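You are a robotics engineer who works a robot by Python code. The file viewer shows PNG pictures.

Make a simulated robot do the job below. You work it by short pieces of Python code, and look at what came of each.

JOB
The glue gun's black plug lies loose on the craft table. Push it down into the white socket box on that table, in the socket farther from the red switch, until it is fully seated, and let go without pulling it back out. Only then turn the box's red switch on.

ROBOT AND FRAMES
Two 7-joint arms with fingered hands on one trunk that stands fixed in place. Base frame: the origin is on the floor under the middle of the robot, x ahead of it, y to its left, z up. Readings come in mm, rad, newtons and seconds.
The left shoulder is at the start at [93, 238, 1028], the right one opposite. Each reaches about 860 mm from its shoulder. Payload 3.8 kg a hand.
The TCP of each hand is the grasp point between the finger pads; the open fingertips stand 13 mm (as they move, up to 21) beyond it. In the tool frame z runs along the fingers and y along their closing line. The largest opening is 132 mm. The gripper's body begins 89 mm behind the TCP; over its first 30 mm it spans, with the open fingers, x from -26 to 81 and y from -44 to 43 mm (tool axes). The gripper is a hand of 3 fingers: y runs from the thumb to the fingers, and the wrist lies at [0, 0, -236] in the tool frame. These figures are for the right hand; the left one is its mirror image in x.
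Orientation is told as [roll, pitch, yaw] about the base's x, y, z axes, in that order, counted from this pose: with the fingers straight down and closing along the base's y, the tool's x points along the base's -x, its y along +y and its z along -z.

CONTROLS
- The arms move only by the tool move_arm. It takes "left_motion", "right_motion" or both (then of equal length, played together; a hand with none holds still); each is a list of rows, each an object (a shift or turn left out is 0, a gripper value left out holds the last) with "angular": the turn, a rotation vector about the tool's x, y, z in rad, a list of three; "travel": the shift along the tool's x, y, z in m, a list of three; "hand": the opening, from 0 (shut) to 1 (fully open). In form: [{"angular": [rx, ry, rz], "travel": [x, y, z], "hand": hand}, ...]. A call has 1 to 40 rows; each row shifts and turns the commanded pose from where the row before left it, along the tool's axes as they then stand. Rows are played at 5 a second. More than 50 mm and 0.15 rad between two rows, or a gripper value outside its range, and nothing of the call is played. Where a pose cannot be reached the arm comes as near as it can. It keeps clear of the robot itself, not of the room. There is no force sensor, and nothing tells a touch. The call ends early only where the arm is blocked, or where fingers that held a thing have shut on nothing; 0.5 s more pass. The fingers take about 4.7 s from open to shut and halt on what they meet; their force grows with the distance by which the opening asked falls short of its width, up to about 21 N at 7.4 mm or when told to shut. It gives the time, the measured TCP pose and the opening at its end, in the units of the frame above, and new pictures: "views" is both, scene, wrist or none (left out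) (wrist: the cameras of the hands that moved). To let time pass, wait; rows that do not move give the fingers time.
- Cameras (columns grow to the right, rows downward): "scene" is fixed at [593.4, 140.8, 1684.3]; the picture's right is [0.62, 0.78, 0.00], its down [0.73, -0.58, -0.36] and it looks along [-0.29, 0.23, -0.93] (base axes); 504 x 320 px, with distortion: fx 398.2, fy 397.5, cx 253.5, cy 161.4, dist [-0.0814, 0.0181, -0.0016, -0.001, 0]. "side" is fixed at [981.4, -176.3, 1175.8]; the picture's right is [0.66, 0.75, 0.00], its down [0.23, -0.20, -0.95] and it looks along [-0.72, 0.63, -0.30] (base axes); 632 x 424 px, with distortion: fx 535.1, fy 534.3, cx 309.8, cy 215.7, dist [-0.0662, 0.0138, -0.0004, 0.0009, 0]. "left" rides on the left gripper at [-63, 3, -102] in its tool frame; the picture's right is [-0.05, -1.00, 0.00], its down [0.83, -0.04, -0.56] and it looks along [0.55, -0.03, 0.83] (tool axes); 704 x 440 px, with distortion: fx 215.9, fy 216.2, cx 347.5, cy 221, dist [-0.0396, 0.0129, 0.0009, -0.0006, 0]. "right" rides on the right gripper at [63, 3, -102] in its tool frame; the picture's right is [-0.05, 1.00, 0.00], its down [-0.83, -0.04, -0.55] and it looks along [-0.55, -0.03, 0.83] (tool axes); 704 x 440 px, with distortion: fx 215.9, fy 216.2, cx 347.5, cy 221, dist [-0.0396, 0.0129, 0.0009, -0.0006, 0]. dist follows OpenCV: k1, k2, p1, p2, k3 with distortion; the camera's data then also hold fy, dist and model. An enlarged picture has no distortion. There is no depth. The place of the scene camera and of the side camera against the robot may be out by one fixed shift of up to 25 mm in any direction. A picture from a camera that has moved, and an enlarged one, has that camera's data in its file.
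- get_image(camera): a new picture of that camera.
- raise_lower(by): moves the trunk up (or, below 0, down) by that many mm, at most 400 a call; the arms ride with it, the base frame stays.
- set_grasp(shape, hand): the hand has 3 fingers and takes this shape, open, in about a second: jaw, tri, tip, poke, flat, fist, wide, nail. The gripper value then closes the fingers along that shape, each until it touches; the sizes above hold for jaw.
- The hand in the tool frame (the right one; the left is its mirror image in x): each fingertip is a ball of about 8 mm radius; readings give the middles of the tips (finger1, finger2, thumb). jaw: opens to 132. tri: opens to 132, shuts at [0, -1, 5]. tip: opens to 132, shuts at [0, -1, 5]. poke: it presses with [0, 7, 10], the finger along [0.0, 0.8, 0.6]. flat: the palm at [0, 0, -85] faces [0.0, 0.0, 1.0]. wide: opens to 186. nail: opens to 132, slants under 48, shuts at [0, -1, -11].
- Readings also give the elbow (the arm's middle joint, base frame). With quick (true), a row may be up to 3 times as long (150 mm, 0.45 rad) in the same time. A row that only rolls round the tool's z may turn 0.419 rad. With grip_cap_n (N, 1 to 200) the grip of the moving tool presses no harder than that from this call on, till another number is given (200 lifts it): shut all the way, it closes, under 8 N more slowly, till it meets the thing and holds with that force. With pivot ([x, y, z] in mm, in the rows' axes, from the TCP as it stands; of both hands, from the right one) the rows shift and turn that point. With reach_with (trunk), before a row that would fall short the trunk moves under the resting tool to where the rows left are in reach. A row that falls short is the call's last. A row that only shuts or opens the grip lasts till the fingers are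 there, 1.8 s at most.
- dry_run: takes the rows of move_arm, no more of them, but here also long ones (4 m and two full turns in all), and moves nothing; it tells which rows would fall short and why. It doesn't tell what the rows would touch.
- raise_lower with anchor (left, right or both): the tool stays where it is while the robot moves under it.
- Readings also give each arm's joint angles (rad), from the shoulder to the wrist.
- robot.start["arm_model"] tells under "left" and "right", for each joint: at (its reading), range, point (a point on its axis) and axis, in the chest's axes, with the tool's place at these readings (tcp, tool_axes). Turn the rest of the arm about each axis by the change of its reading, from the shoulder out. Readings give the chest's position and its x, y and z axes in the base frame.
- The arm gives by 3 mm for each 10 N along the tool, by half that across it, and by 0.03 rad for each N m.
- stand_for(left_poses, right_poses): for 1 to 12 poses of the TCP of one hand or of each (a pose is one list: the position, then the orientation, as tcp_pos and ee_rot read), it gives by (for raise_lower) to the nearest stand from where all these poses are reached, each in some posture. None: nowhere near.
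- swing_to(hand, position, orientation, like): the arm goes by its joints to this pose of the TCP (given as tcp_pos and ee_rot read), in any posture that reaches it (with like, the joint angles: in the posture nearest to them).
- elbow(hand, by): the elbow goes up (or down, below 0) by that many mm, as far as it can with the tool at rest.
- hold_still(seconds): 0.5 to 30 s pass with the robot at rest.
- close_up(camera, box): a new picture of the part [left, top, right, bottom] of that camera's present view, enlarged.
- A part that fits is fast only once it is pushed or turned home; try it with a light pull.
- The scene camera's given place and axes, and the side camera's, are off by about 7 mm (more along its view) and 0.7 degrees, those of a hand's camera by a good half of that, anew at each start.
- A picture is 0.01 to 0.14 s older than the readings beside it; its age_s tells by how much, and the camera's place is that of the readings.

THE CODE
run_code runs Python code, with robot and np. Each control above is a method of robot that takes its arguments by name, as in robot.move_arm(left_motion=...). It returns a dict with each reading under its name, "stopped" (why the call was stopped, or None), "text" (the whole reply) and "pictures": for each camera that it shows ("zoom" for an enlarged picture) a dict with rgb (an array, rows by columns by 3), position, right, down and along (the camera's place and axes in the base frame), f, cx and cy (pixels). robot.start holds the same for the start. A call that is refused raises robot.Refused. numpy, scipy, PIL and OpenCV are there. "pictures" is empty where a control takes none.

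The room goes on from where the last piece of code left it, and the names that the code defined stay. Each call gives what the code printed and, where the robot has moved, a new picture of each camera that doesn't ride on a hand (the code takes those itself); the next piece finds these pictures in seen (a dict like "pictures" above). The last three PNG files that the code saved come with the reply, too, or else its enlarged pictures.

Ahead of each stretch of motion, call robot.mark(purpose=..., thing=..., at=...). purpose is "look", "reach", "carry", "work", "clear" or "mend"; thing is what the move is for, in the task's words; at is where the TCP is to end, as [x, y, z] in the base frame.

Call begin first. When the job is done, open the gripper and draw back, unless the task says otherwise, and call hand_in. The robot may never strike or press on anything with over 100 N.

Request:
begin()

```text
The code runs in /workdir/runs/start0.
clock: 0.0
left_tcp_pos: [263.0, 352.4, 1086.0]
left_ee_rot: [0.0, 0.0, 0.0]
left_gripper_width: 132.0
left_shape: jaw
left_fingertips: [[-12.0, 73.8, 4.6], [12.3, 74.1, 4.4], [0.3, -75.5, 4.3]]
left_joint angles: [1.452, 2.443, -0.279, 2.107, -0.621, 1.84, -1.009]
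left_elbow: [19.0, 488.3, 1220.3]
right_tcp_pos: [437.3, 46.7, 1072.2]
right_ee_rot: [-0.001, -0.003, 0.0]
right_gripper_width: 131.8
right_shape: jaw
right_fingertips: [[11.4, 74.7, 5.0], [-12.1, 74.2, 5.4], [0.1, -74.9, 3.8]]
right_joint angles: [2.442, 0.565, -0.986, 1.396, 1.899, -2.011, -0.059]
right_elbow: [393.3, -216.7, 1173.8]
trunk travel left (down, up): [-334.0, 148.0]
chest position: [50.2, -0.3, 1033.5]
chest axes: [[0.8632, 0.0, -0.5049], [0.0, 1.0, 0.0], [0.5049, 0.0, 0.8632]]
at 0 s; pictures: scene, side
```

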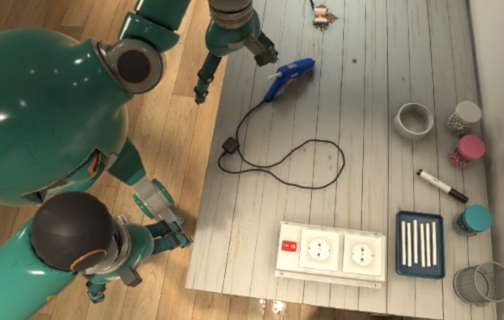

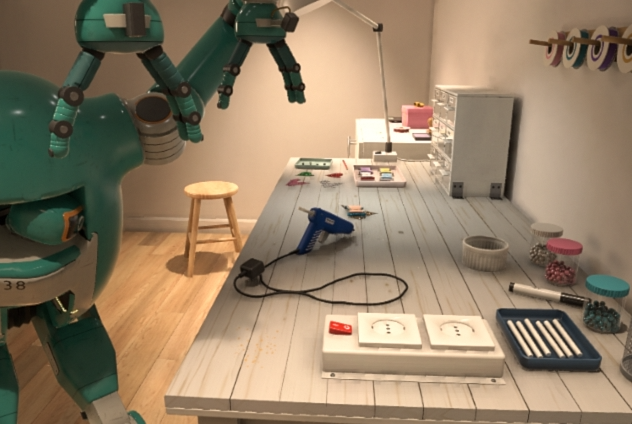

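```python
from PIL import Image
import cv2, json
def save(p,name,scale=1):
    im=Image.fromarray(p['rgb'])
    if scale!=1: im=im.resize((int(im.width*scale),int(im.height*scale)),Image.LANCZOS)
    im.save(name)
print(robot.start.keys())
print(json.dumps(robot.start['arm_model'],default=lambda x:np.asarray(x).tolist()))
for k,v in robot.start['pictures'].items(): print(k,{a:b for a,b in v.items() if a!='rgb'})
z1=robot.close_up(camera='scene',box=[200,120,270,170])['pictures']['zoom']
z2=robot.close_up(camera='side',box=[220,245,290,300])['pictures']['zoom']
z3=robot.close_up(camera='scene',box=[270,210,395,295])['pictures']['zoom']
for z in (z1,z2,z3): print(z['rgb'].shape,{a:b for a,b in z.items() if a!='rgb'})
save(z1,'z1.png');save(z2,'z2.png');save(z3,'z3.png')
```

```text
dict_keys(['stopped', 'text', 'clock', 'left_tcp_pos', 'left_ee_rot', 'left_gripper_width', 'left_shape', 'left_fingertips', 'left_joint angles', 'left_elbow', 'right_tcp_pos', 'right_ee_rot', 'right_gripper_width', 'right_shape', 'right_fingertips', 'right_joint angles', 'right_elbow', 'trunk travel left (down, up)', 'chest position', 'chest axes', 'pictures', 'arm_model'])
{"left": {"at": [1.45159, 2.44259, -0.27855, 2.10591, -0.62099, 1.84045, -1.00967], "range": [[-1.15192, 2.96706], [-0.40143, 2.56563], [-2.56563, 2.56563], [0.03491, 2.51327], [-2.86234, 2.86234], [-2.00713, 2.00713], [-3.00197, 3.00197]], "point": [[20.0, 173.9, 0.0], [40.3, 237.6, 17.2], [-11.7, 313.5, 47.2], [-122.8, 486.6, 144.6], [-77.0, 455.6, 227.6], [38.3, 351.8, 357.5], [66.1, 351.8, 310.0]], "axis": [[0.0, -0.9553, -0.2955], [0.1189, -0.2934, 0.9486], [0.5374, -0.7843, -0.31], [0.7701, 0.6062, -0.1989], [-0.5698, 0.5133, -0.6417], [0.4593, 0.8465, 0.2693], [-0.505, -0.0005, 0.8631]], "slides": [false, false, false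, false, false, false, false], "tcp": [157.6, 351.9, 153.5], "tool_axes": [[-0.8631, 0.0003, -0.505], [0.0, 1.0, 0.0006], [0.505, 0.0005, -0.8631]]}, "right": {"at": [2.44241, 0.56618, -0.98663, 1.39557, 1.89874, -2.0101, -0.06004], "range": [[-1.15192, 2.96706], [-0.40143, 2.56563], [-2.56563, 2.56563], [0.03491, 2.51327], [-2.86234, 2.86234], [-2.00713, 2.00713], [-3.00197, 3.00197]], "point": [[20.0, -173.9, 0.0], [33.1, -232.3, 34.4], [93.2, -235.5, 110.1], [225.0, -215.6, 294.6], [228.5, -135.3, 353.6], [194.5, 47.5, 433.4], [222.3, 47.5, 386.0]], "axis": [[0.0, -0.9553, 0.2955], [0.7653, -0.1902, -0.6149], [0.6209, -0.0331, 0.7832], [-0.7318, -0.3825, 0.5641], [-0.1683, 0.9034, 0.3943], [0.8609, -0.0601, 0.5051], [0.5061, 0.0, -0.8625]], "slides": [false, false, false, false, false, false, false], "tcp": [314.1, 47.5, 229.6], "tool_axes": [[-0.8625, 0.0001, -0.5061], [0.0001, 1.0, 0.0], [0.5061, 0.0, -0.8625]]}}
scene {'position': array([ 593.4,  140.8, 1684.3]), 'right': array([0.62  , 0.7846, 0.    ]), 'down': array([ 0.7309, -0.5776, -0.3636]), 'along': array([-0.2853,  0.2254, -0.9315]), 'f': 398.2, 'cx': 253.5, 'cy': 161.4, 'fy': 397.5, 'dist': array([-0.0814,  0.0181, -0.0016, -0.001 ,  0.    ]), 'model': 'radial', 'age_s': 0.02}
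right {'position': array([ 373.8,   51.6, 1175.3]), 'right': array([5.240e-02, 9.986e-01, 8.000e-04]), 'down': array([ 0.8294, -0.044 ,  0.557 ]), 'along': array([ 0.5562, -0.0285, -0.8306]), 'f': 215.9, 'cx': 347.5, 'cy': 221.0, 'fy': 216.2, 'dist': array([-0.0396,  0.0129,  0.0009, -0.0006,  0.    ]), 'model': 'radial', 'age_s': 0.04}
left {'position': array([ 324.4,  354.7, 1187.9]), 'right': array([ 5.280e-02, -9.986e-01, -8.000e-04]), 'down': array([-0.8311, -0.0444,  0.5543]), 'along': array([-0.5536, -0.0286, -0.8323]), 'f': 215.9, 'cx': 347.5, 'cy': 221.0, 'fy': 216.2, 'dist': array([-0.0396,  0.0129,  0.0009, -0.0006,  0.    ]), 'model': 'radial', 'age_s': 0.033}
side {'position': array([ 981.4, -176.3, 1175.8]), 'right': array([0.6569, 0.754 , 0.    ]), 'down': array([ 0.2262, -0.1971, -0.9539]), 'along': array([-0.7193,  0.6266, -0.3   ]), 'f': 535.1, 'cx': 309.8, 'cy': 215.7, 'fy': 534.3, 'dist': array([-0.0662,  0.0138, -0.0004,  0.0009,  0.    ]), 'model': 'radial', 'age_s': 0.018}
(319, 504, 3) {'position': array([ 593.4,  140.8, 1684.3]), 'right': array([0.62  , 0.7846, 0.    ]), 'down': array([ 0.7309, -0.5776, -0.3636]), 'along': array([-0.2853,  0.2254, -0.9315]), 'f': 2530.6, 'cx': 369.6, 'cy': 263.9, 'age_s': 0.02}
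(421, 632, 3) {'position': array([ 981.4, -176.3, 1175.8]), 'right': array([0.6569, 0.754 , 0.    ]), 'down': array([ 0.2262, -0.1971, -0.9539]), 'along': array([-0.7193,  0.6266, -0.3   ]), 'f': 4069.6, 'cx': 734.0, 'cy': -223.4, 'age_s': 0.018}
(319, 504, 3) {'position': array([ 593.4,  140.8, 1684.3]), 'right': array([0.62  , 0.7846, 0.    ]), 'down': array([ 0.7309, -0.5776, -0.3636]), 'along': array([-0.2853,  0.2254, -0.9315]), 'f': 1440.5, 'cx': -39.7, 'cy': -176.5, 'age_s': 0.02}
at 0 s; pictures: z1.png, z2.png, z3.png
```

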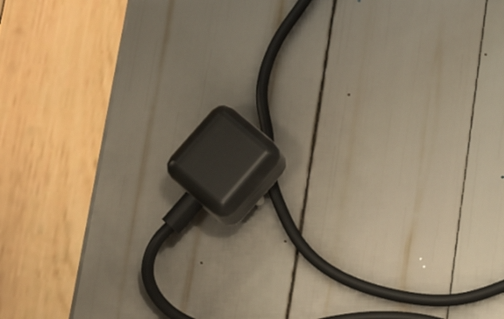

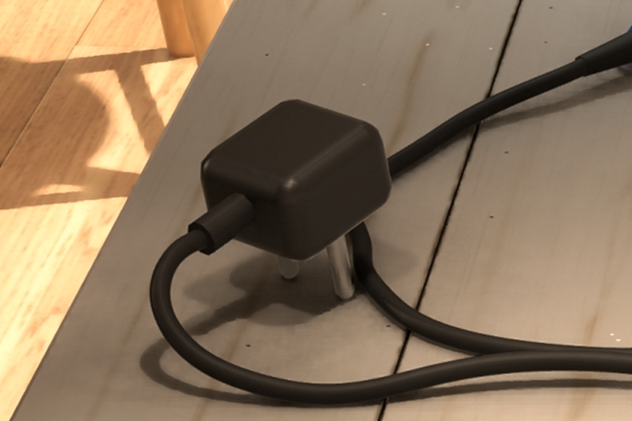

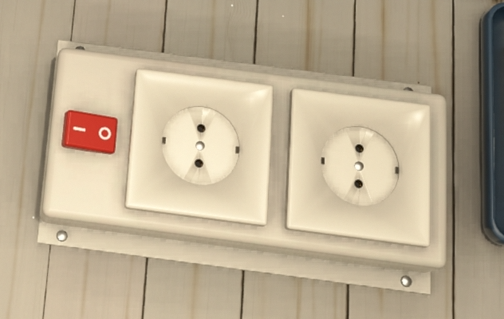

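```python
pl=robot.get_image(camera='left')['pictures']['left']
pr=robot.get_image(camera='right')['pictures']['right']
z4=robot.close_up(camera='side',box=[310,290,510,400])['pictures']['zoom']
save(pl,'a.png',1.5);save(pr,'b.png',1.5);save(z4,'c.png',1.5)
```

```text
at 0 s; pictures: a.png, b.png, c.png
```

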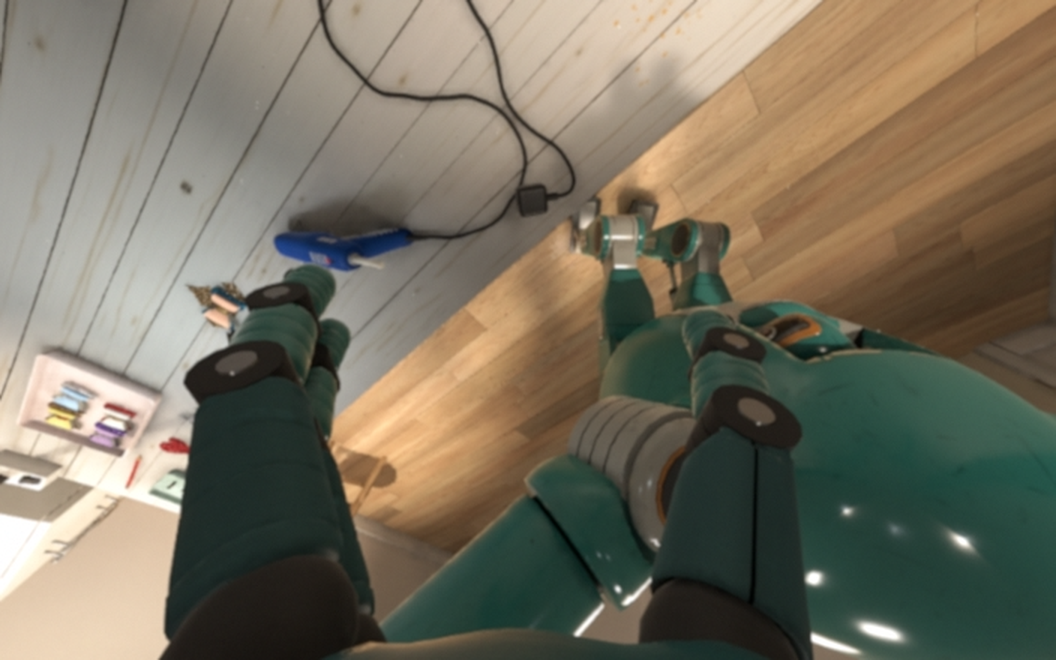

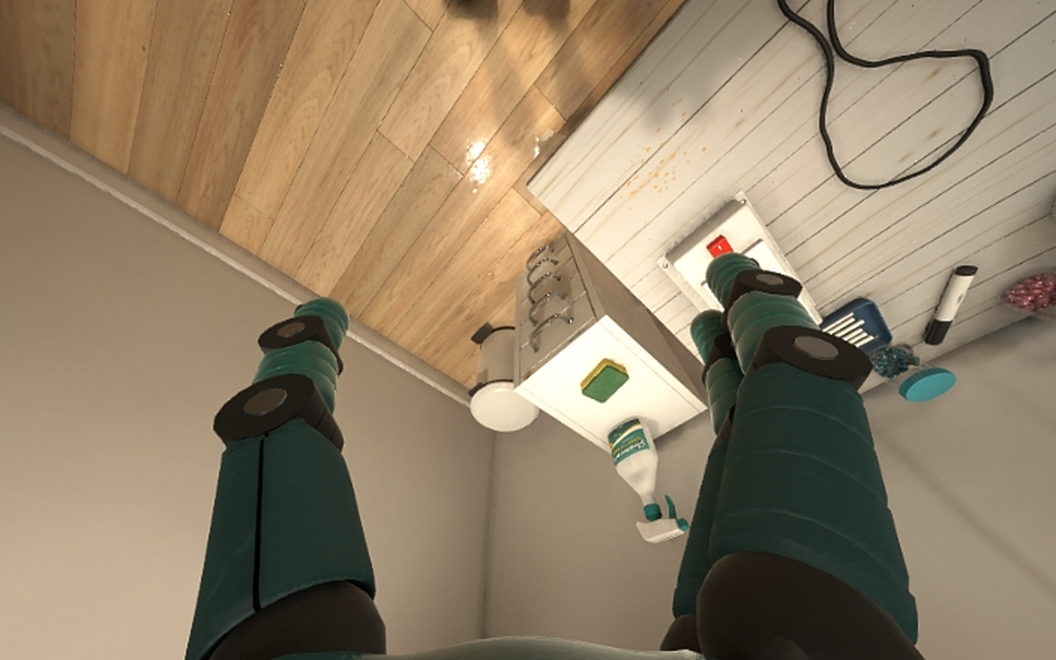

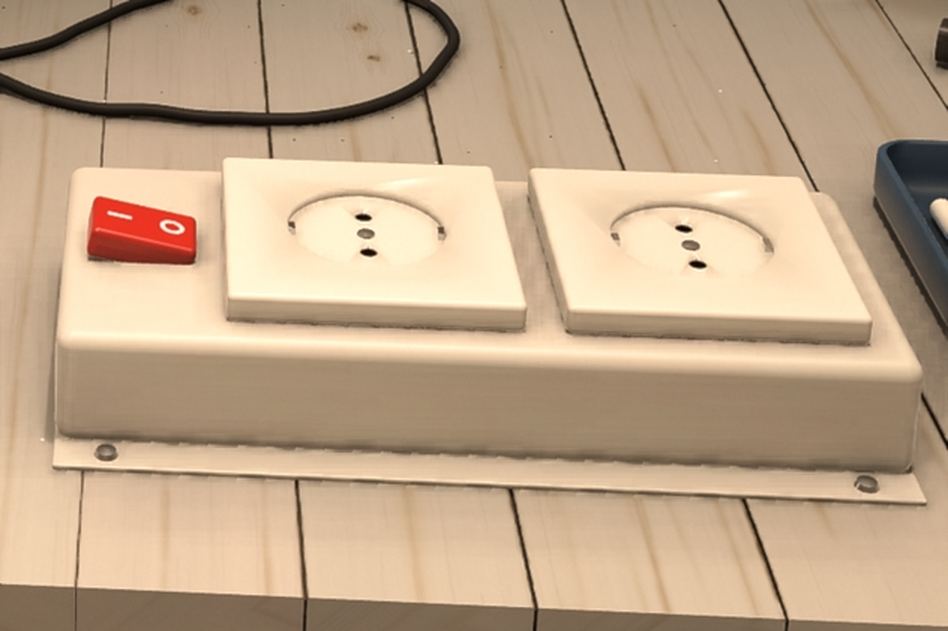

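```python
from scipy.spatial.transform import Rotation as Rot
from scipy.optimize import least_squares
np.set_printoptions(precision=3,suppress=True,linewidth=150)
def ray(p,uv):
    uv=np.asarray(uv,float)
    fy=p.get('fy',p['f'])
    if 'dist' in p and p['dist'] is not None:
        K=np.array([[p['f'],0,p['cx']],[0,fy,p['cy']],[0,0,1]])
        x,y=cv2.undistortPoints(uv.reshape(1,1,2),K,np.asarray(p['dist'],float)).ravel()
    else: x,y=(uv[0]-p['cx'])/p['f'],(uv[1]-p['cy'])/fy
    d=np.asarray(p['along'])+x*np.asarray(p['right'])+y*np.asarray(p['down'])
    return np.asarray(p['position'],float),d/np.linalg.norm(d)
def proj(p,X):
    X=np.atleast_2d(np.asarray(X,float))-np.asarray(p['position'])
    c=np.stack([X@np.asarray(p['right']),X@np.asarray(p['down']),X@np.asarray(p['along'])],1)
    fy=p.get('fy',p['f'])
    K=np.array([[p['f'],0,p['cx']],[0,fy,p['cy']],[0,0,1]])
    d=np.asarray(p['dist'],float) if 'dist' in p else np.zeros(5)
    return cv2.projectPoints(c,np.zeros(3),np.zeros(3),K,d)[0].reshape(-1,2)
def tri(*obs):
    A=np.zeros((3,3));b=np.zeros(3);rs=[]
    for p,uv in obs:
        o,d=ray(p,uv);M=np.eye(3)-np.outer(d,d);A+=M;b+=M@o;rs.append((o,M))
    X=np.linalg.solve(A,b)
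    return X,[round(float(np.linalg.norm(M@(X-o))),1) for o,M in rs]
def onz(p,uv,z):
    o,d=ray(p,uv);return o+d*(z-o[2])/d[2]
pts={'far_h1':((359,148.5),(682,228)),'far_h2':((358.5,184),(697,264)),'far_c':((359,166.5),(690,245)),
'near_h1':((201,128),(362,217)),'near_h2':((198.5,163.5),(369,252)),'near_c':((200,146),(365,233)),
'screwL':((62,236),(106,452)),'screwR':((406,281),(867,484)),'I':((79,129),(119,214)),'O':((104.5,133),(172,227))}
for k,(a,b) in pts.items():
    print(k,*tri((z3,a),(z4,np.array(b)/1.5)))
print('plug top corner',*tri((z1,(225,205)),(z2,(290,184))))
print('plug top corner',*tri((z1,(221,108)),(z2,(292,101))))
print('sleeve end',*tri((z1,(171,225)),(z2,(199,236))))
zl=robot.close_up(camera='left',box=[325,110,395,155])['pictures']['zoom']
z1=robot.close_up(camera='scene',box=[210,130,252,160])['pictures']['zoom']
z2=robot.close_up(camera='side',box=[228,254,278,290])['pictures']['zoom']
save(zl,'a.png',1.5);save(z1,'b.png',2);save(z2,'c.png',1.5)
```

```text
far_h1 [630.876 402.856 815.061] [8.4, 8.4]
far_h2 [645.653 388.24  815.277] [8.3, 8.3]
far_c [638.486 395.43  815.548] [8.3, 8.3]
near_h1 [564.623 337.613 814.288] [7.5, 7.5]
near_h2 [579.6   322.727 814.78 ] [7.1, 7.1]
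near_c [572.273 329.935 815.111] [7.4, 7.4]
screwL [560.988 237.067 777.273] [6.4, 6.4]
screwR [706.724 381.84  778.031] [8.3, 8.3]
I [520.982 279.748 817.802] [6.6, 6.6]
O [531.854 290.793 814.145] [6.7, 6.7]
plug top corner [267.81  319.607 806.065] [7.2, 7.2]
plug top corner [237.157 341.613 811.355] [6.9, 6.9]
sleeve end [257.734 300.847 795.121] [7.1, 7.1]
at 0 s; pictures: a.png, b.png, c.png
```

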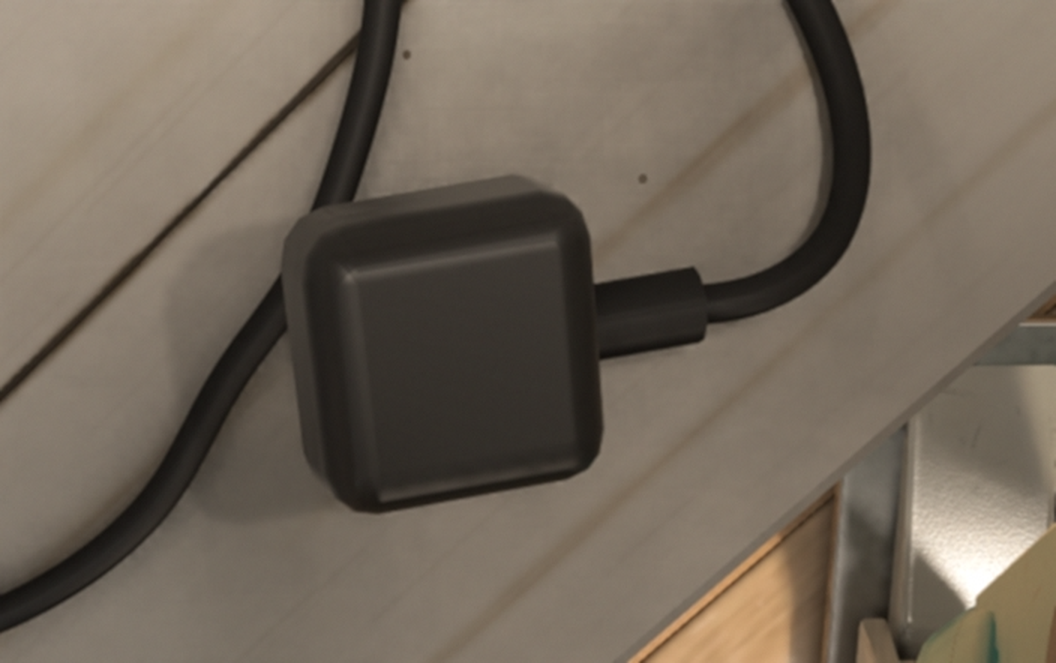

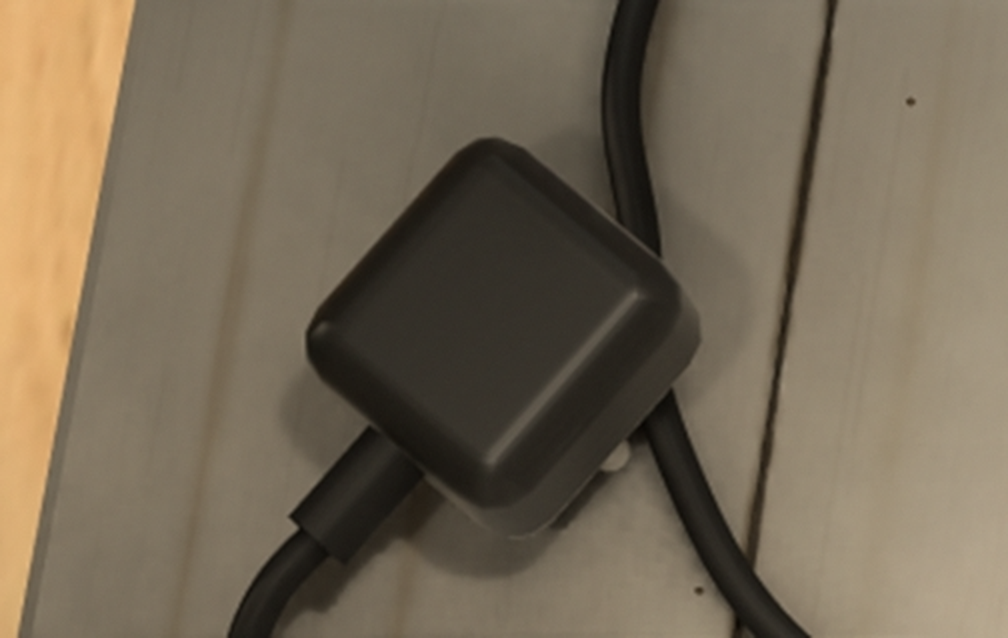

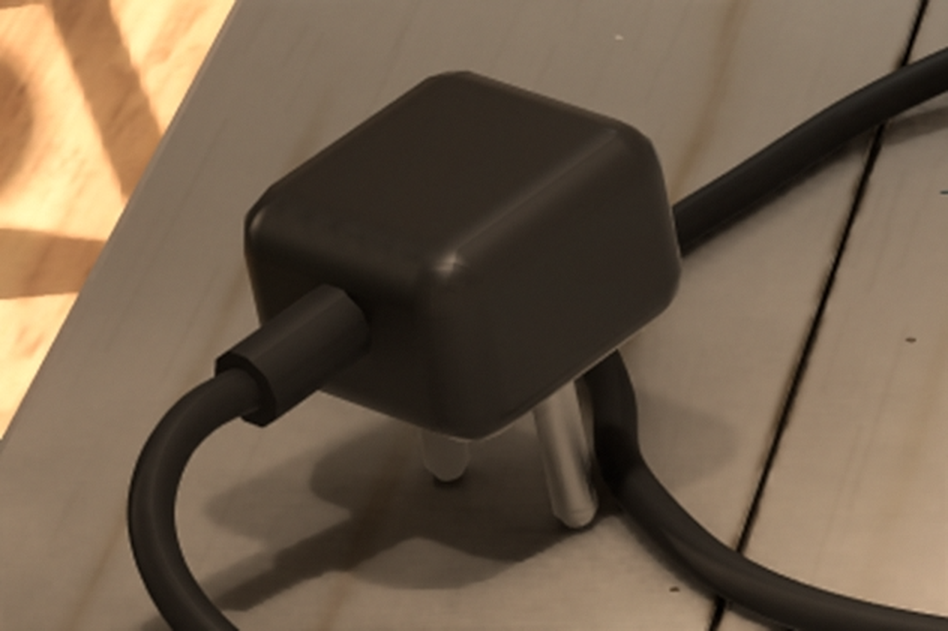

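```python
import time
def zoom(cam,box):
    p=robot.close_up(camera=cam,box=[int(b) for b in box])['pictures']['zoom'];p['cam']=cam;return p
t=time.time()
tiles={}
tiles['scene']=[zoom('scene',[x,y,x+110,y+70]) for x in (180,280,380) for y in (10,70,130,190,250)]
tiles['side']=[zoom('side',[x,y,x+135,y+90]) for x in (160,280,400) for y in (180,255,330)]
tiles['left']=[zoom('left',[x,y,x+128,y+80]) for x in (20,135,250,365) for y in (0,70,140)]
tiles['right']=[zoom('right',[x,y,x+128,y+80]) for x in (340,455,570) for y in (0,70,140)]
print(time.time()-t)
def ortho(ps,z,x0=150,x1=760,y0=100,y1=750,res=0.5):
    xs=np.arange(x0,x1,res);ys=np.arange(y1,y0,-res)
    X,Y=np.meshgrid(xs,ys);P=np.stack([X,Y,np.full_like(X,z)],-1)
    out=np.zeros(X.shape+(3,),np.uint8);best=np.zeros(X.shape)
    for p in ps:
        D=P-p['position'];c=D@p['along']
        u=(D@p['right'])/c*p['f']+p['cx'];v=(D@p['down'])/c*p['f']+p['cy']
        h,w=p['rgb'].shape[:2]
        s=np.minimum(np.minimum(u,w-1-u),np.minimum(v,h-1-v));s[c<=0]=-1
        im=cv2.remap(p['rgb'],u.astype(np.float32),v.astype(np.float32),cv2.INTER_LINEAR)
        m=s>best;out[m]=im[m];best[m]=s[m]
    return out
O={k:ortho(v,772) for k,v in tiles.items()}
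for k in ('scene','left','side'): Image.fromarray(O[k]).save(k+'.png')
```

```text
13.225132942199707
at 0 s; pictures: scene.png, left.png, side.png
```

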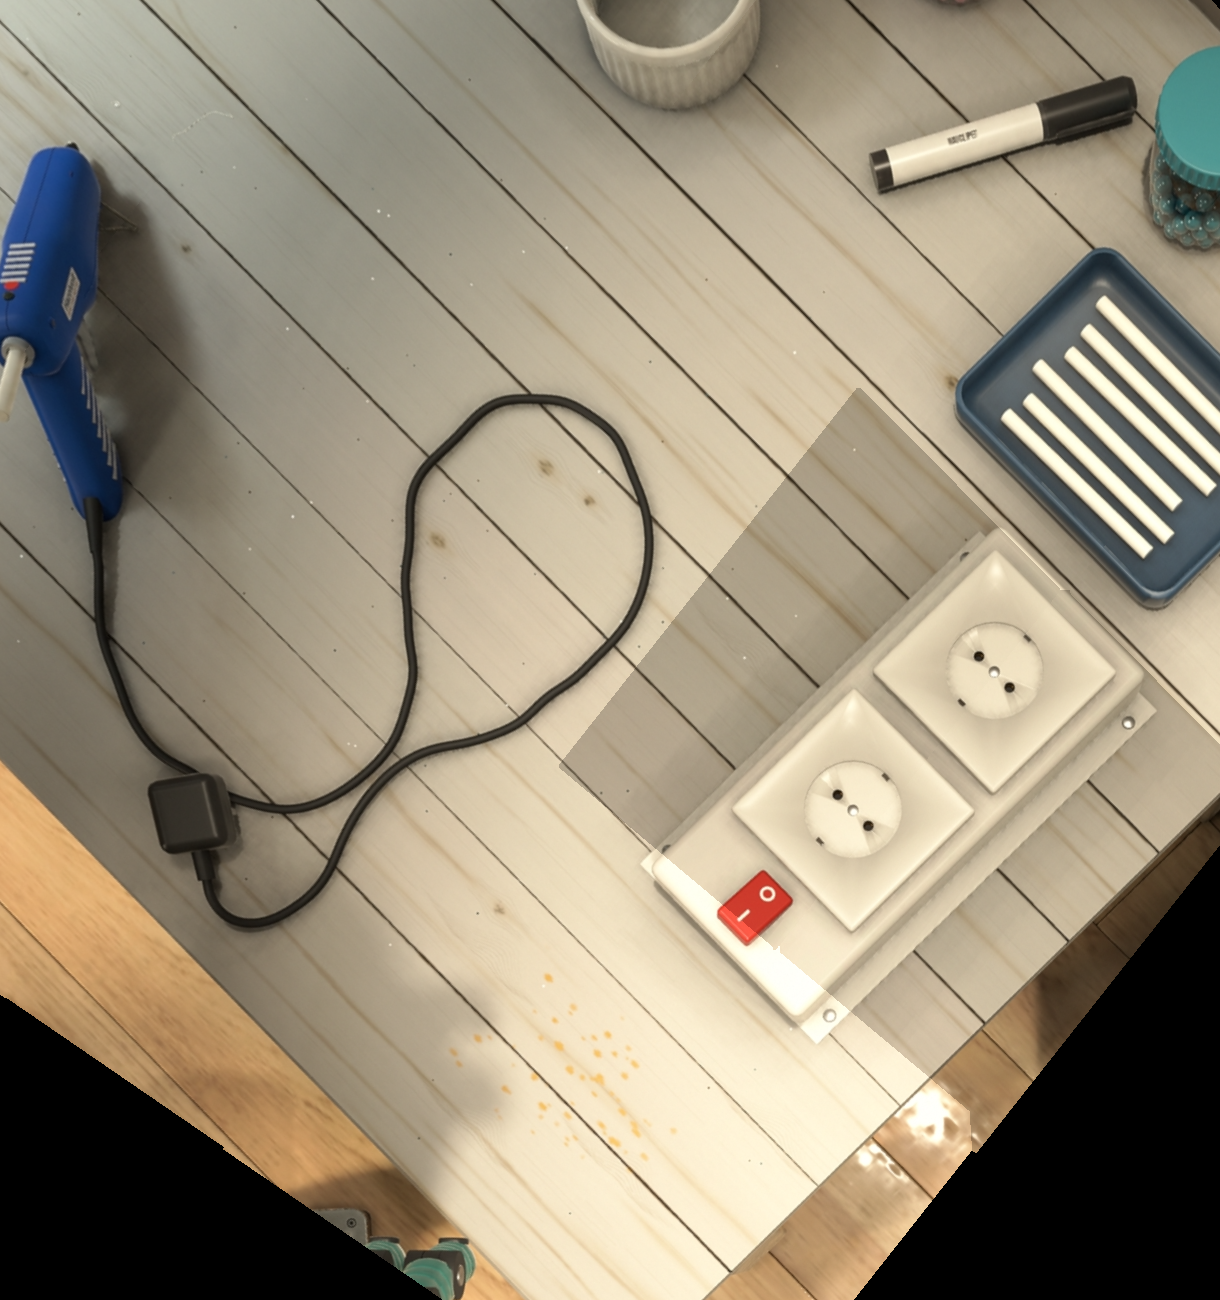

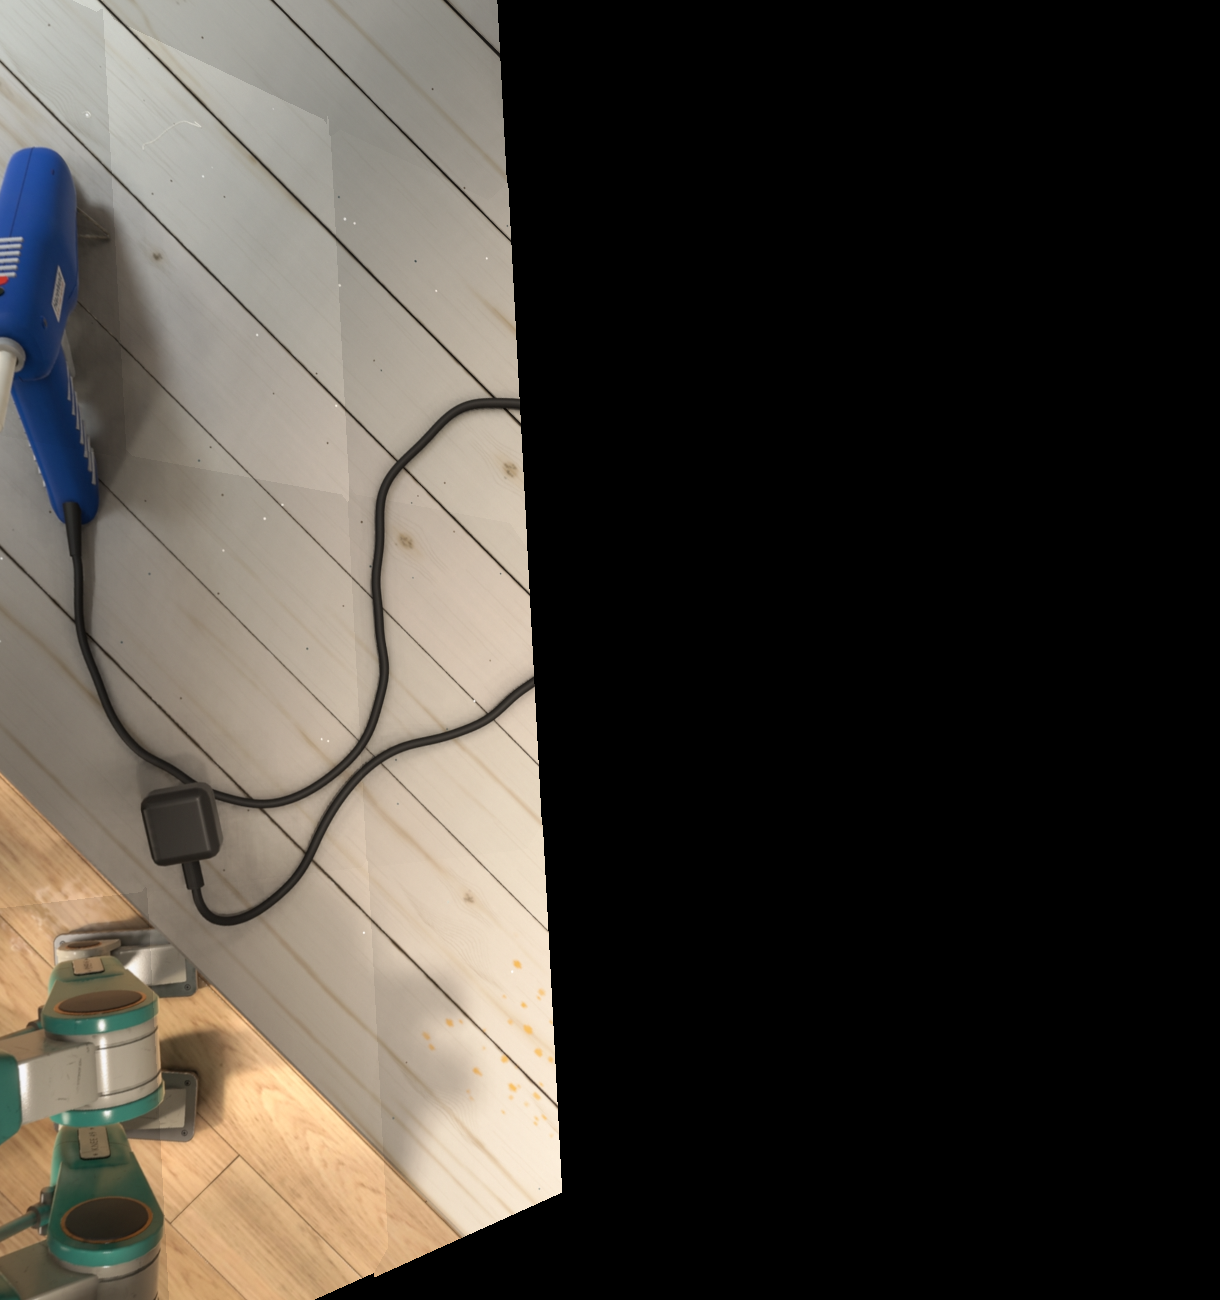

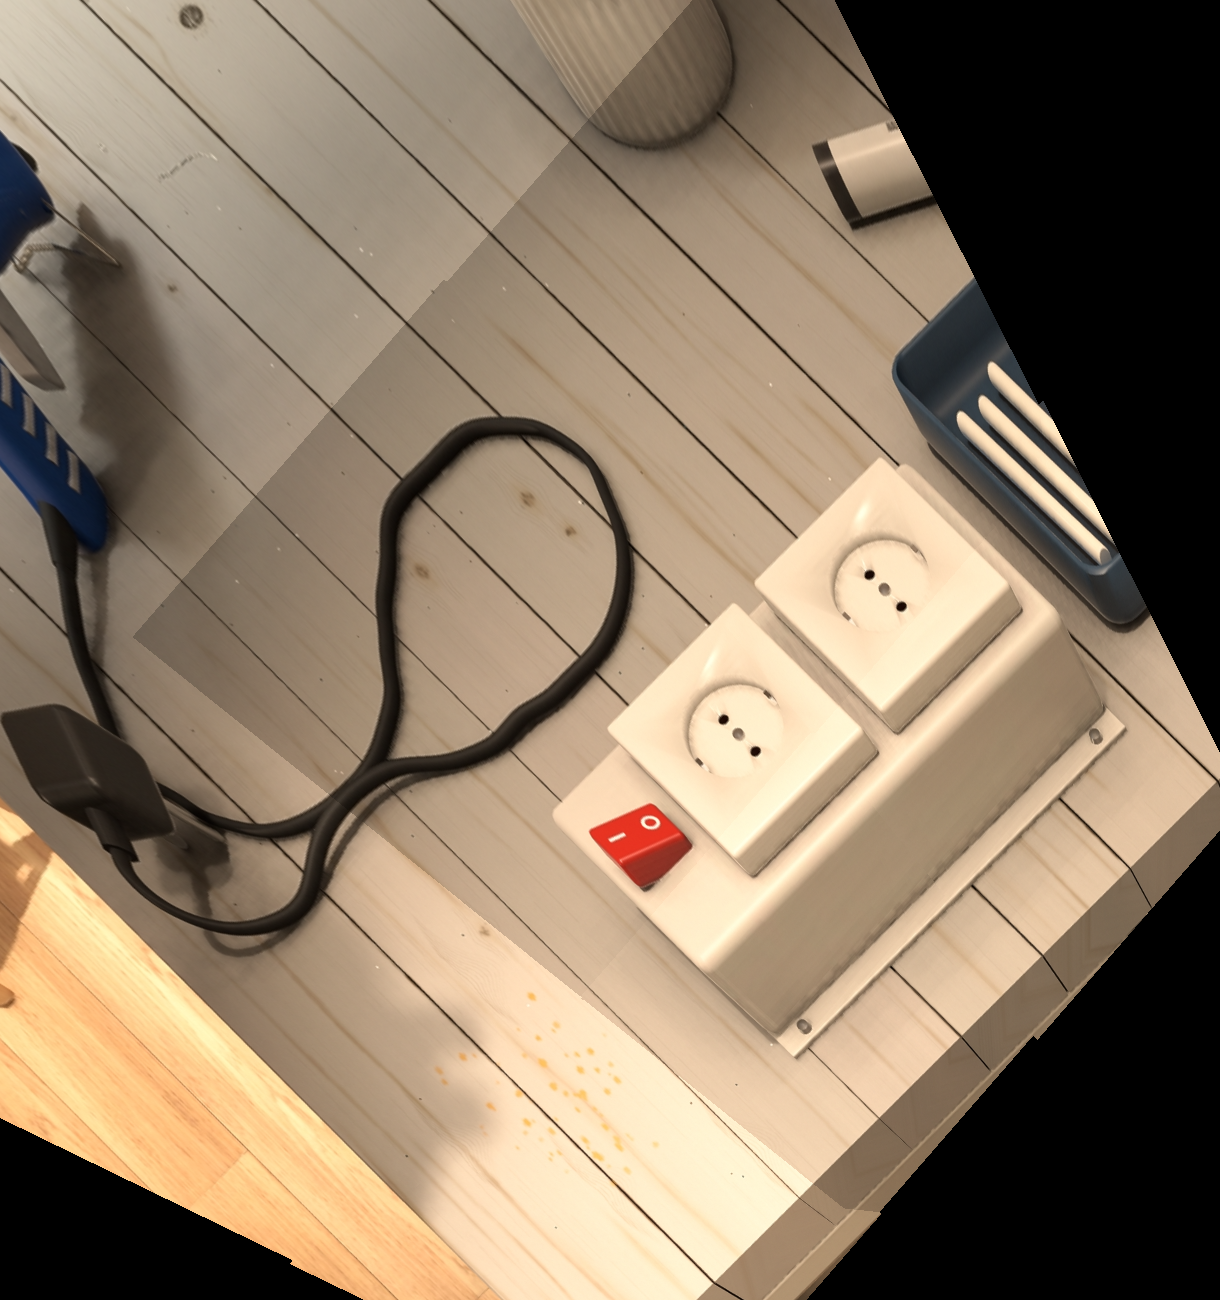

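```python
Image.fromarray(O['right']).save('right.png')
R0=np.diag([-1.,1,-1])
def rpy2R(rpy): return Rot.from_euler('xyz',rpy).as_matrix()@R0
def R2rpy(R): return Rot.from_matrix(R@R0).as_euler('xyz')
def Rz(d): return Rot.from_euler('z',d,degrees=True).as_matrix()
def Rax(a,d): a=np.asarray(a,float);return Rot.from_rotvec(a/np.linalg.norm(a)*np.radians(d)).as_matrix()
for yg,ys in ((97,45),(-83,45),(97,225),(-83,-135)):
    Rg=Rax([np.cos(.12),np.sin(.12),0],15)@Rz(yg)@R0
    Rs=Rz(ys)@R0
    a=[245,335,795]+list(R2rpy(Rg));b=[630,400,835]+list(R2rpy(Rs))
    print(yg,ys,[robot.stand_for(left_poses=q)['text'] for q in ([a],[b],[a,b])])
```

```text
97 45 ['by: 100.0', 'by: 0.0', 'by: None']
-83 45 ['by: 100.0', 'by: 0.0', 'by: None']
97 225 ['by: 100.0', 'by: 0.0', 'by: None']
-83 -135 ['by: 100.0', 'by: 0.0', 'by: None']
at 0 s; pictures: scene, side, right.png
```

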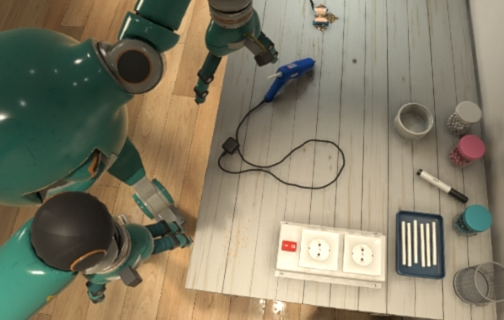

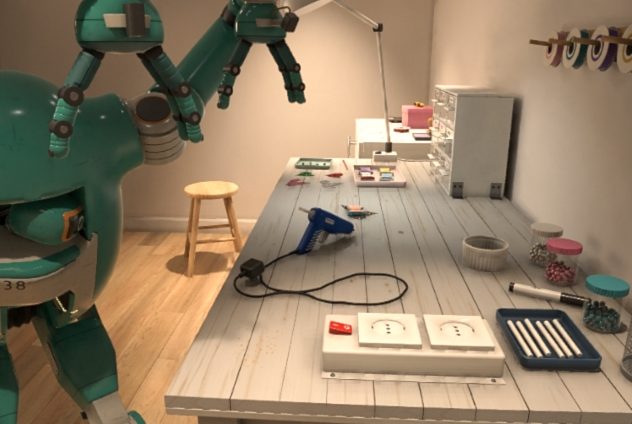

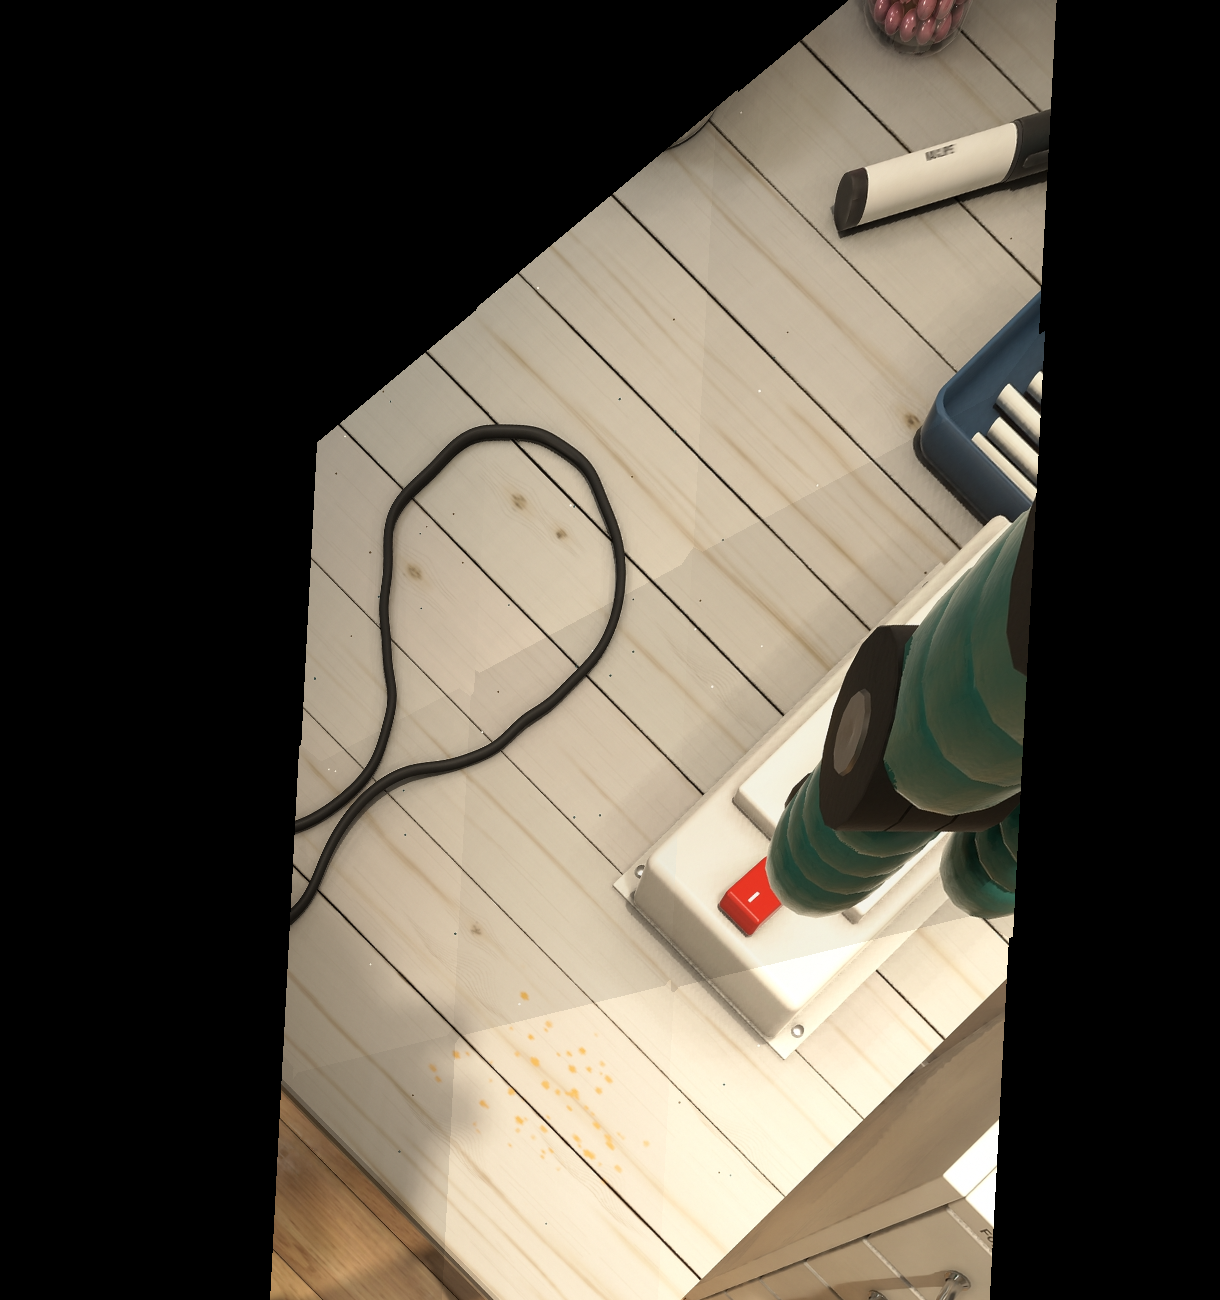

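```python
from scipy import ndimage as ndi
from scipy.spatial import cKDTree
def o2w(px,z=772,x0=150,y1=750,res=0.5): px=np.atleast_2d(px);return np.c_[x0+px[:,0]*res,y1-px[:,1]*res,np.full(len(px),z)]
def blobs(rgb,s=1.3,th=0.012):
    g=np.log(rgb.astype(float).mean(2)+10)
    xx=ndi.gaussian_filter(g,s,order=(0,2));yy=ndi.gaussian_filter(g,s,order=(2,0));xy=ndi.gaussian_filter(g,s,order=(1,1))
    tr=(xx+yy)/2;df=np.sqrt(((xx-yy)/2)**2+xy**2)
    r=(np.abs(tr)-df)*s*s
    m=(r==ndi.maximum_filter(r,5))&(r>th)&(df<0.6*np.abs(tr))
    m[:4]=0;m[-4:]=0;m[:,:4]=0;m[:,-4:]=0
    out=[]
    a=np.abs(tr)
    for v,u in zip(*np.nonzero(m)):
        du=0.5*(a[v,u-1]-a[v,u+1])/(a[v,u-1]-2*a[v,u]+a[v,u+1]-1e-12);dv=0.5*(a[v-1,u]-a[v+1,u])/(a[v-1,u]-2*a[v,u]+a[v+1,u]-1e-12)
        if abs(du)<1.2 and abs(dv)<1.2: out.append((u+du,v+dv,np.sign(tr[v,u]),r[v,u]))
    return np.array(out).reshape(-1,4)
man={'left':[((186,248),(157,257)),((438,541),(405,541)),((545,467),(510,469)),((548,977),(517,964)),((292,516),(264,518)),((116,103),(87,114)),((499,909),(468,898)),((348,743),(321,739)),((477,1038),(449,1022))],
'side':[((186,248),(172,288)),((438,541),(422,571)),((545,467),(527,499)),((548,977),(531,996)),((794,352),(770,384)),((499,909),(484,931)),((673,1131),(655,1144)),((589,500),(570,531)),((477,1038),(462,1056))],
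'right':[((438,541),(414,572)),((545,467),(518,501)),((548,977),(524,995)),((794,352),(759,391)),((499,909),(476,929)),((673,1131),(646,1143)),((744,657),(712,686)),((348,743),(328,769)),((477,1038),(456,1054))]}
B={k:blobs(O[k],th=0.008) for k in O}
print({k:len(v) for k,v in B.items()})
views={k:dict(cam=k,pos=np.array(tiles[k][0]['position']),R=np.stack([tiles[k][0][a] for a in('right','down','along')],1)) for k in tiles}
def orthoR(R):
    U,S,V=np.linalg.svd(R);return U@V
for v in views.values(): v['R']=orthoR(v['R'])
def ncoord(v,X): c=(np.atleast_2d(X)-v['pos'])@v['R'];return c[:,:2]/c[:,2:]
tracks={}
dark=ndi.minimum_filter(ndi.median_filter(O['scene'].mean(2),5),15)<70
for k,m in man.items():
    a=np.array([x[0] for x in m],float);b=np.array([x[1] for x in m],float)
    H,_=cv2.findHomography(a,b)
    for thr in (3,2,1.3):
        q=cv2.perspectiveTransform(B['scene'][None,:,:2].copy(),H)[0]
        d,j=cKDTree(B[k][:,:2]).query(q)
        ok=(d<thr)&(B[k][j,2]==B['scene'][:,2])&~dark[B['scene'][:,1].astype(int),B['scene'][:,0].astype(int)]
        H,_=cv2.findHomography(B['scene'][ok,:2],B[k][j[ok],:2],cv2.RANSAC,1.0)
    print(k,ok.sum(),np.median(d[ok]))
    for i in np.nonzero(ok)[0]:
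        tracks.setdefault(i,{'scene':ncoord(views['scene'],o2w(B['scene'][i,:2]))[0]})[k]=ncoord(views[k],o2w(B[k][j[i],:2]))[0]
print(len(tracks))
```

```text
{'scene': 1881, 'side': 1534, 'left': 986, 'right': 1189}
left 100 0.19831061165686772
side 144 0.48026121394904403
right 135 0.2572644952477255
197
at 0 s; pictures: none, as the robot has not moved
```

```python
CAMS=['scene','side','left','right']
def corr(v,c):
    return dict(v,pos=v['pos']+v['R']@c[:3],R=v['R']@Rot.from_rotvec(c[3:]).as_matrix())
def hit(v,n,z):
    d=np.c_[np.atleast_2d(n),np.ones(len(np.atleast_2d(n)))]@v['R'].T
    return v['pos']+d*((z-v['pos'][2])/d[:,2:])
T=list(tracks.values())
idx={k:np.array([i for i,t in enumerate(T) if k in t]) for k in CAMS}
NN={k:np.array([t[k] for t in T if k in t]) for k in CAMS}
def res(x):
    zt=x[24];sh=x[25:28];r=[]
    vs={k:corr(views[k],x[6*i:6*i+6]) for i,k in enumerate(CAMS)}
    P=hit(vs['scene'],NN['scene'],zt)
    for k in CAMS[1:]:
        e=(hit(vs[k],NN[k],zt)-P[idx[k]])[:,:2].ravel()/(0.3 if k=='side' else 0.2)
        r.append(np.sign(e)*np.sqrt(np.log1p(e*e)))
    for i,k in enumerate(CAMS):
        c=x[6*i:6*i+6]
        if i<2: r+= [(c[:3]-views[k]['R'].T@sh)/[4,4,7],c[3:]/0.008]
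        else: r+=[c[:3]/[2.3,2.3,3.5],c[3:]/0.005]
    r.append(sh/12)
    return np.concatenate(r)
x0=np.zeros(28);x0[24]=772
s=least_squares(res,x0,x_scale=np.r_[np.tile([1,1,1,.002,.002,.002],4),1,1,1,1])
cov=np.linalg.inv(s.jac.T@s.jac)
print(s.x[:24].reshape(4,6)*[1,1,1,57.3,57.3,57.3],s.x[24:],np.sqrt(np.diag(cov))[24:],np.median(np.abs(s.fun)))
print(s.fun[-27:])
C={k:s.x[6*i:6*i+6] for i,k in enumerate(CAMS)};ZT=s.x[24]
def fix(p,cam=None):
    cam=cam or p['cam']
    v=corr(dict(pos=np.array(p['position'],float),R=orthoR(np.stack([p[a] for a in('right','down','along')],1))),C[cam])
    q=dict(p);q['position']=v['pos'];q['right'],q['down'],q['along']=v['R'].T;return q
for k,(a,b) in pts.items():
    print(k,*tri((fix(z3,'scene'),a),(fix(z4,'side'),(np.array(b)+.5)/1.5-.5)))
```

```text
[[-9.135 11.249 15.612  0.906  0.038 -0.338]
 [-1.334 10.529 -1.457  0.28   0.431 -0.128]
 [ 1.128 -0.361 -3.143 -0.151  0.245  0.343]
 [ 1.277 -1.282 -0.643 -0.124  0.161 -0.038]] [759.493   1.087  -7.321 -11.203] [3.665 4.227 3.742 3.98 ] 0.4126433234879491
[-1.016  0.538  1.019  1.976  0.084 -0.737  0.868 -0.462  0.079  0.611  0.941 -0.279  0.49  -0.157 -0.898 -0.528  0.856  1.198  0.555 -0.558 -0.184
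 -0.431  0.564 -0.132  0.091 -0.61  -0.934]
far_h1 [624.557 408.247 801.562] [0.1, 0.1]
far_h2 [639.359 393.641 801.486] [0.0, 0.0]
far_c [632.185 400.818 801.911] [0.1, 0.1]
near_h1 [557.7   342.406 801.186] [0.1, 0.1]
near_h2 [572.671 327.532 801.386] [0.2, 0.2]
near_c [565.35  334.725 801.869] [0.1, 0.1]
screwL [553.089 242.12  762.272] [0.1, 0.1]
screwR [700.515 388.33  762.302] [0.1, 0.1]
I [513.746 284.024 804.97 ] [0.0, 0.0]
O [524.639 295.232 801.152] [0.1, 0.1]
at 0 s; pictures: none, as the robot has not moved
```

```python
def un(P,s): return (np.array(P,float)+.5)/s-.5
sil=[(fix(zl,'left'),un([(285,245),(289,330),(303,450),(335,497),(375,513),(480,494),(575,475),(603,435),(600,380),(593,260),(587,215),(560,193),(515,176),(420,191),(320,208),(297,222)],1.5)),
(fix(z1,'scene'),un([(490,138),(465,146),(400,218),(315,315),(306,345),(315,375),(360,418),(450,495),(495,531),(520,539),(548,528),(590,478),(660,400),(694,360),(701,330),(685,292),(600,207),(520,146)],2)),
(fix(z2,'side'),un([(455,71),(425,80),(350,130),(270,185),(245,220),(250,280),(380,414),(440,435),(475,439),(560,386),(660,318),(681,280),(672,215),(655,148),(630,125),(550,98),(480,75)],1.5))]
SG=np.array([[i,j,k] for i in(-1,1) for j in(-1,1) for k in(-1,1)])
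def outline(p,o,R,dim,r):
    cs=o+(SG*(np.array(dim)/2-r)+[0,0,dim[2]/2])@R.T
    P=[]
    th=np.linspace(0,2*np.pi,48,endpoint=False)
    for c in cs:
        d=c-p['position'];d/=np.linalg.norm(d);e1=np.cross(d,p['down']);e1/=np.linalg.norm(e1);e2=np.cross(d,e1)
        P.append(c+r*(np.outer(np.cos(th),e1)+np.outer(np.sin(th),e2)))
    uv=proj(p,np.concatenate(P))
    from scipy.spatial import ConvexHull
    h=ConvexHull(uv);return uv[h.vertices],h.equations
def sdist(p,o,R,dim,r,U):
    _,E=outline(p,o,R,dim,r)
    return (U@E[:,:2].T+E[:,2]).max(1)*((o-p['position'])@p['along'])/p['f']
def pdist(p,X,uv): return (proj(p,X)[0]-uv)*((X-p['position'])@p['along'])/p['f']
def res(x):
    o=x[:3];R=Rot.from_euler('xyz',x[3:6],degrees=True).as_matrix();dim=x[6:9];r=x[9];L=x[10];sp=x[11]
    out=[sdist(p,o,R,dim,r,U) for p,U in sil]
    W=lambda v:o+R@np.array(v)
    out+=[pdist(sil[2][0],W([sp,0,-L]),un((574,507),1.5)),pdist(sil[2][0],W([-sp,0,-L]),un((445,462),1.5)),pdist(sil[1][0],W([sp,0,-L]),un((612,455),2))]
    S=W([0,-x[12],x[13]])
    out+=[pdist(sil[0][0],S,un((700,304),1.5)),pdist(sil[1][0],S,un((318,541),2)),pdist(sil[2][0],S,un((243,388),1.5))]
    return np.concatenate(out)
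s=least_squares(res,[245,335,778,15,0,8,34,34,24,5,17,10,32,12])
print(s.x,s.fun.std());print(s.fun)
PX=s.x.copy()
def drawplug(p,o,R,name,sc=1.5,dim=None,r=None,extra=()):
    dim=PX[6:9] if dim is None else dim;r=PX[9] if r is None else r
    im=cv2.resize(p['rgb'],None,fx=sc,fy=sc,interpolation=cv2.INTER_CUBIC)
    f=lambda U:np.round(((np.array(U)+.5)*sc-.5)*16).astype(np.int32)
    cv2.polylines(im,[f(outline(p,o,R,dim,r)[0])],True,(0,255,0),1,cv2.LINE_AA,4)
    for sg in(-1,1): cv2.polylines(im,[f(proj(p,[o+R@[sg*PX[11],0,0],o+R@[sg*PX[11],0,-PX[10]]]))],False,(255,0,0),1,cv2.LINE_AA,4)
    for X in extra: cv2.circle(im,tuple(int(a) for a in f(proj(p,X))[0]),48,(0,128,255),1,cv2.LINE_AA,4)
    Image.fromarray(im).save(name)
for (p,U),n in zip(sil,'abc'): drawplug(p,PX[:3],Rot.from_euler('xyz',PX[3:6],degrees=True).as_matrix(),n+'.png')
```

```text
[245.012 337.54  777.572  11.586  -0.464   9.743  32.997  35.091  23.613   5.644  16.802   9.564  31.83   13.825] 0.1697244679358867
[-0.326  0.083  0.198  0.08   0.088  0.084  0.045 -0.02  -0.031  0.151  0.297 -0.146 -0.278 -0.166 -0.15  -0.308 -0.13  -0.023 -0.112 -0.212 -0.123
  0.2   -0.302 -0.252 -0.222  0.263  0.37   0.095  0.158  0.092 -0.028  0.     0.29  -0.156 -0.069  0.047  0.138  0.093 -0.03   0.186  0.073  0.056
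 -0.178 -0.163  0.203  0.143  0.232  0.029 -0.132 -0.056  0.008  0.189  0.079  0.02  -0.068 -0.18  -0.046 -0.25  -0.123 -0.397  0.029  0.068 -0.039]
at 0 s; pictures: a.png, b.png, c.png
```

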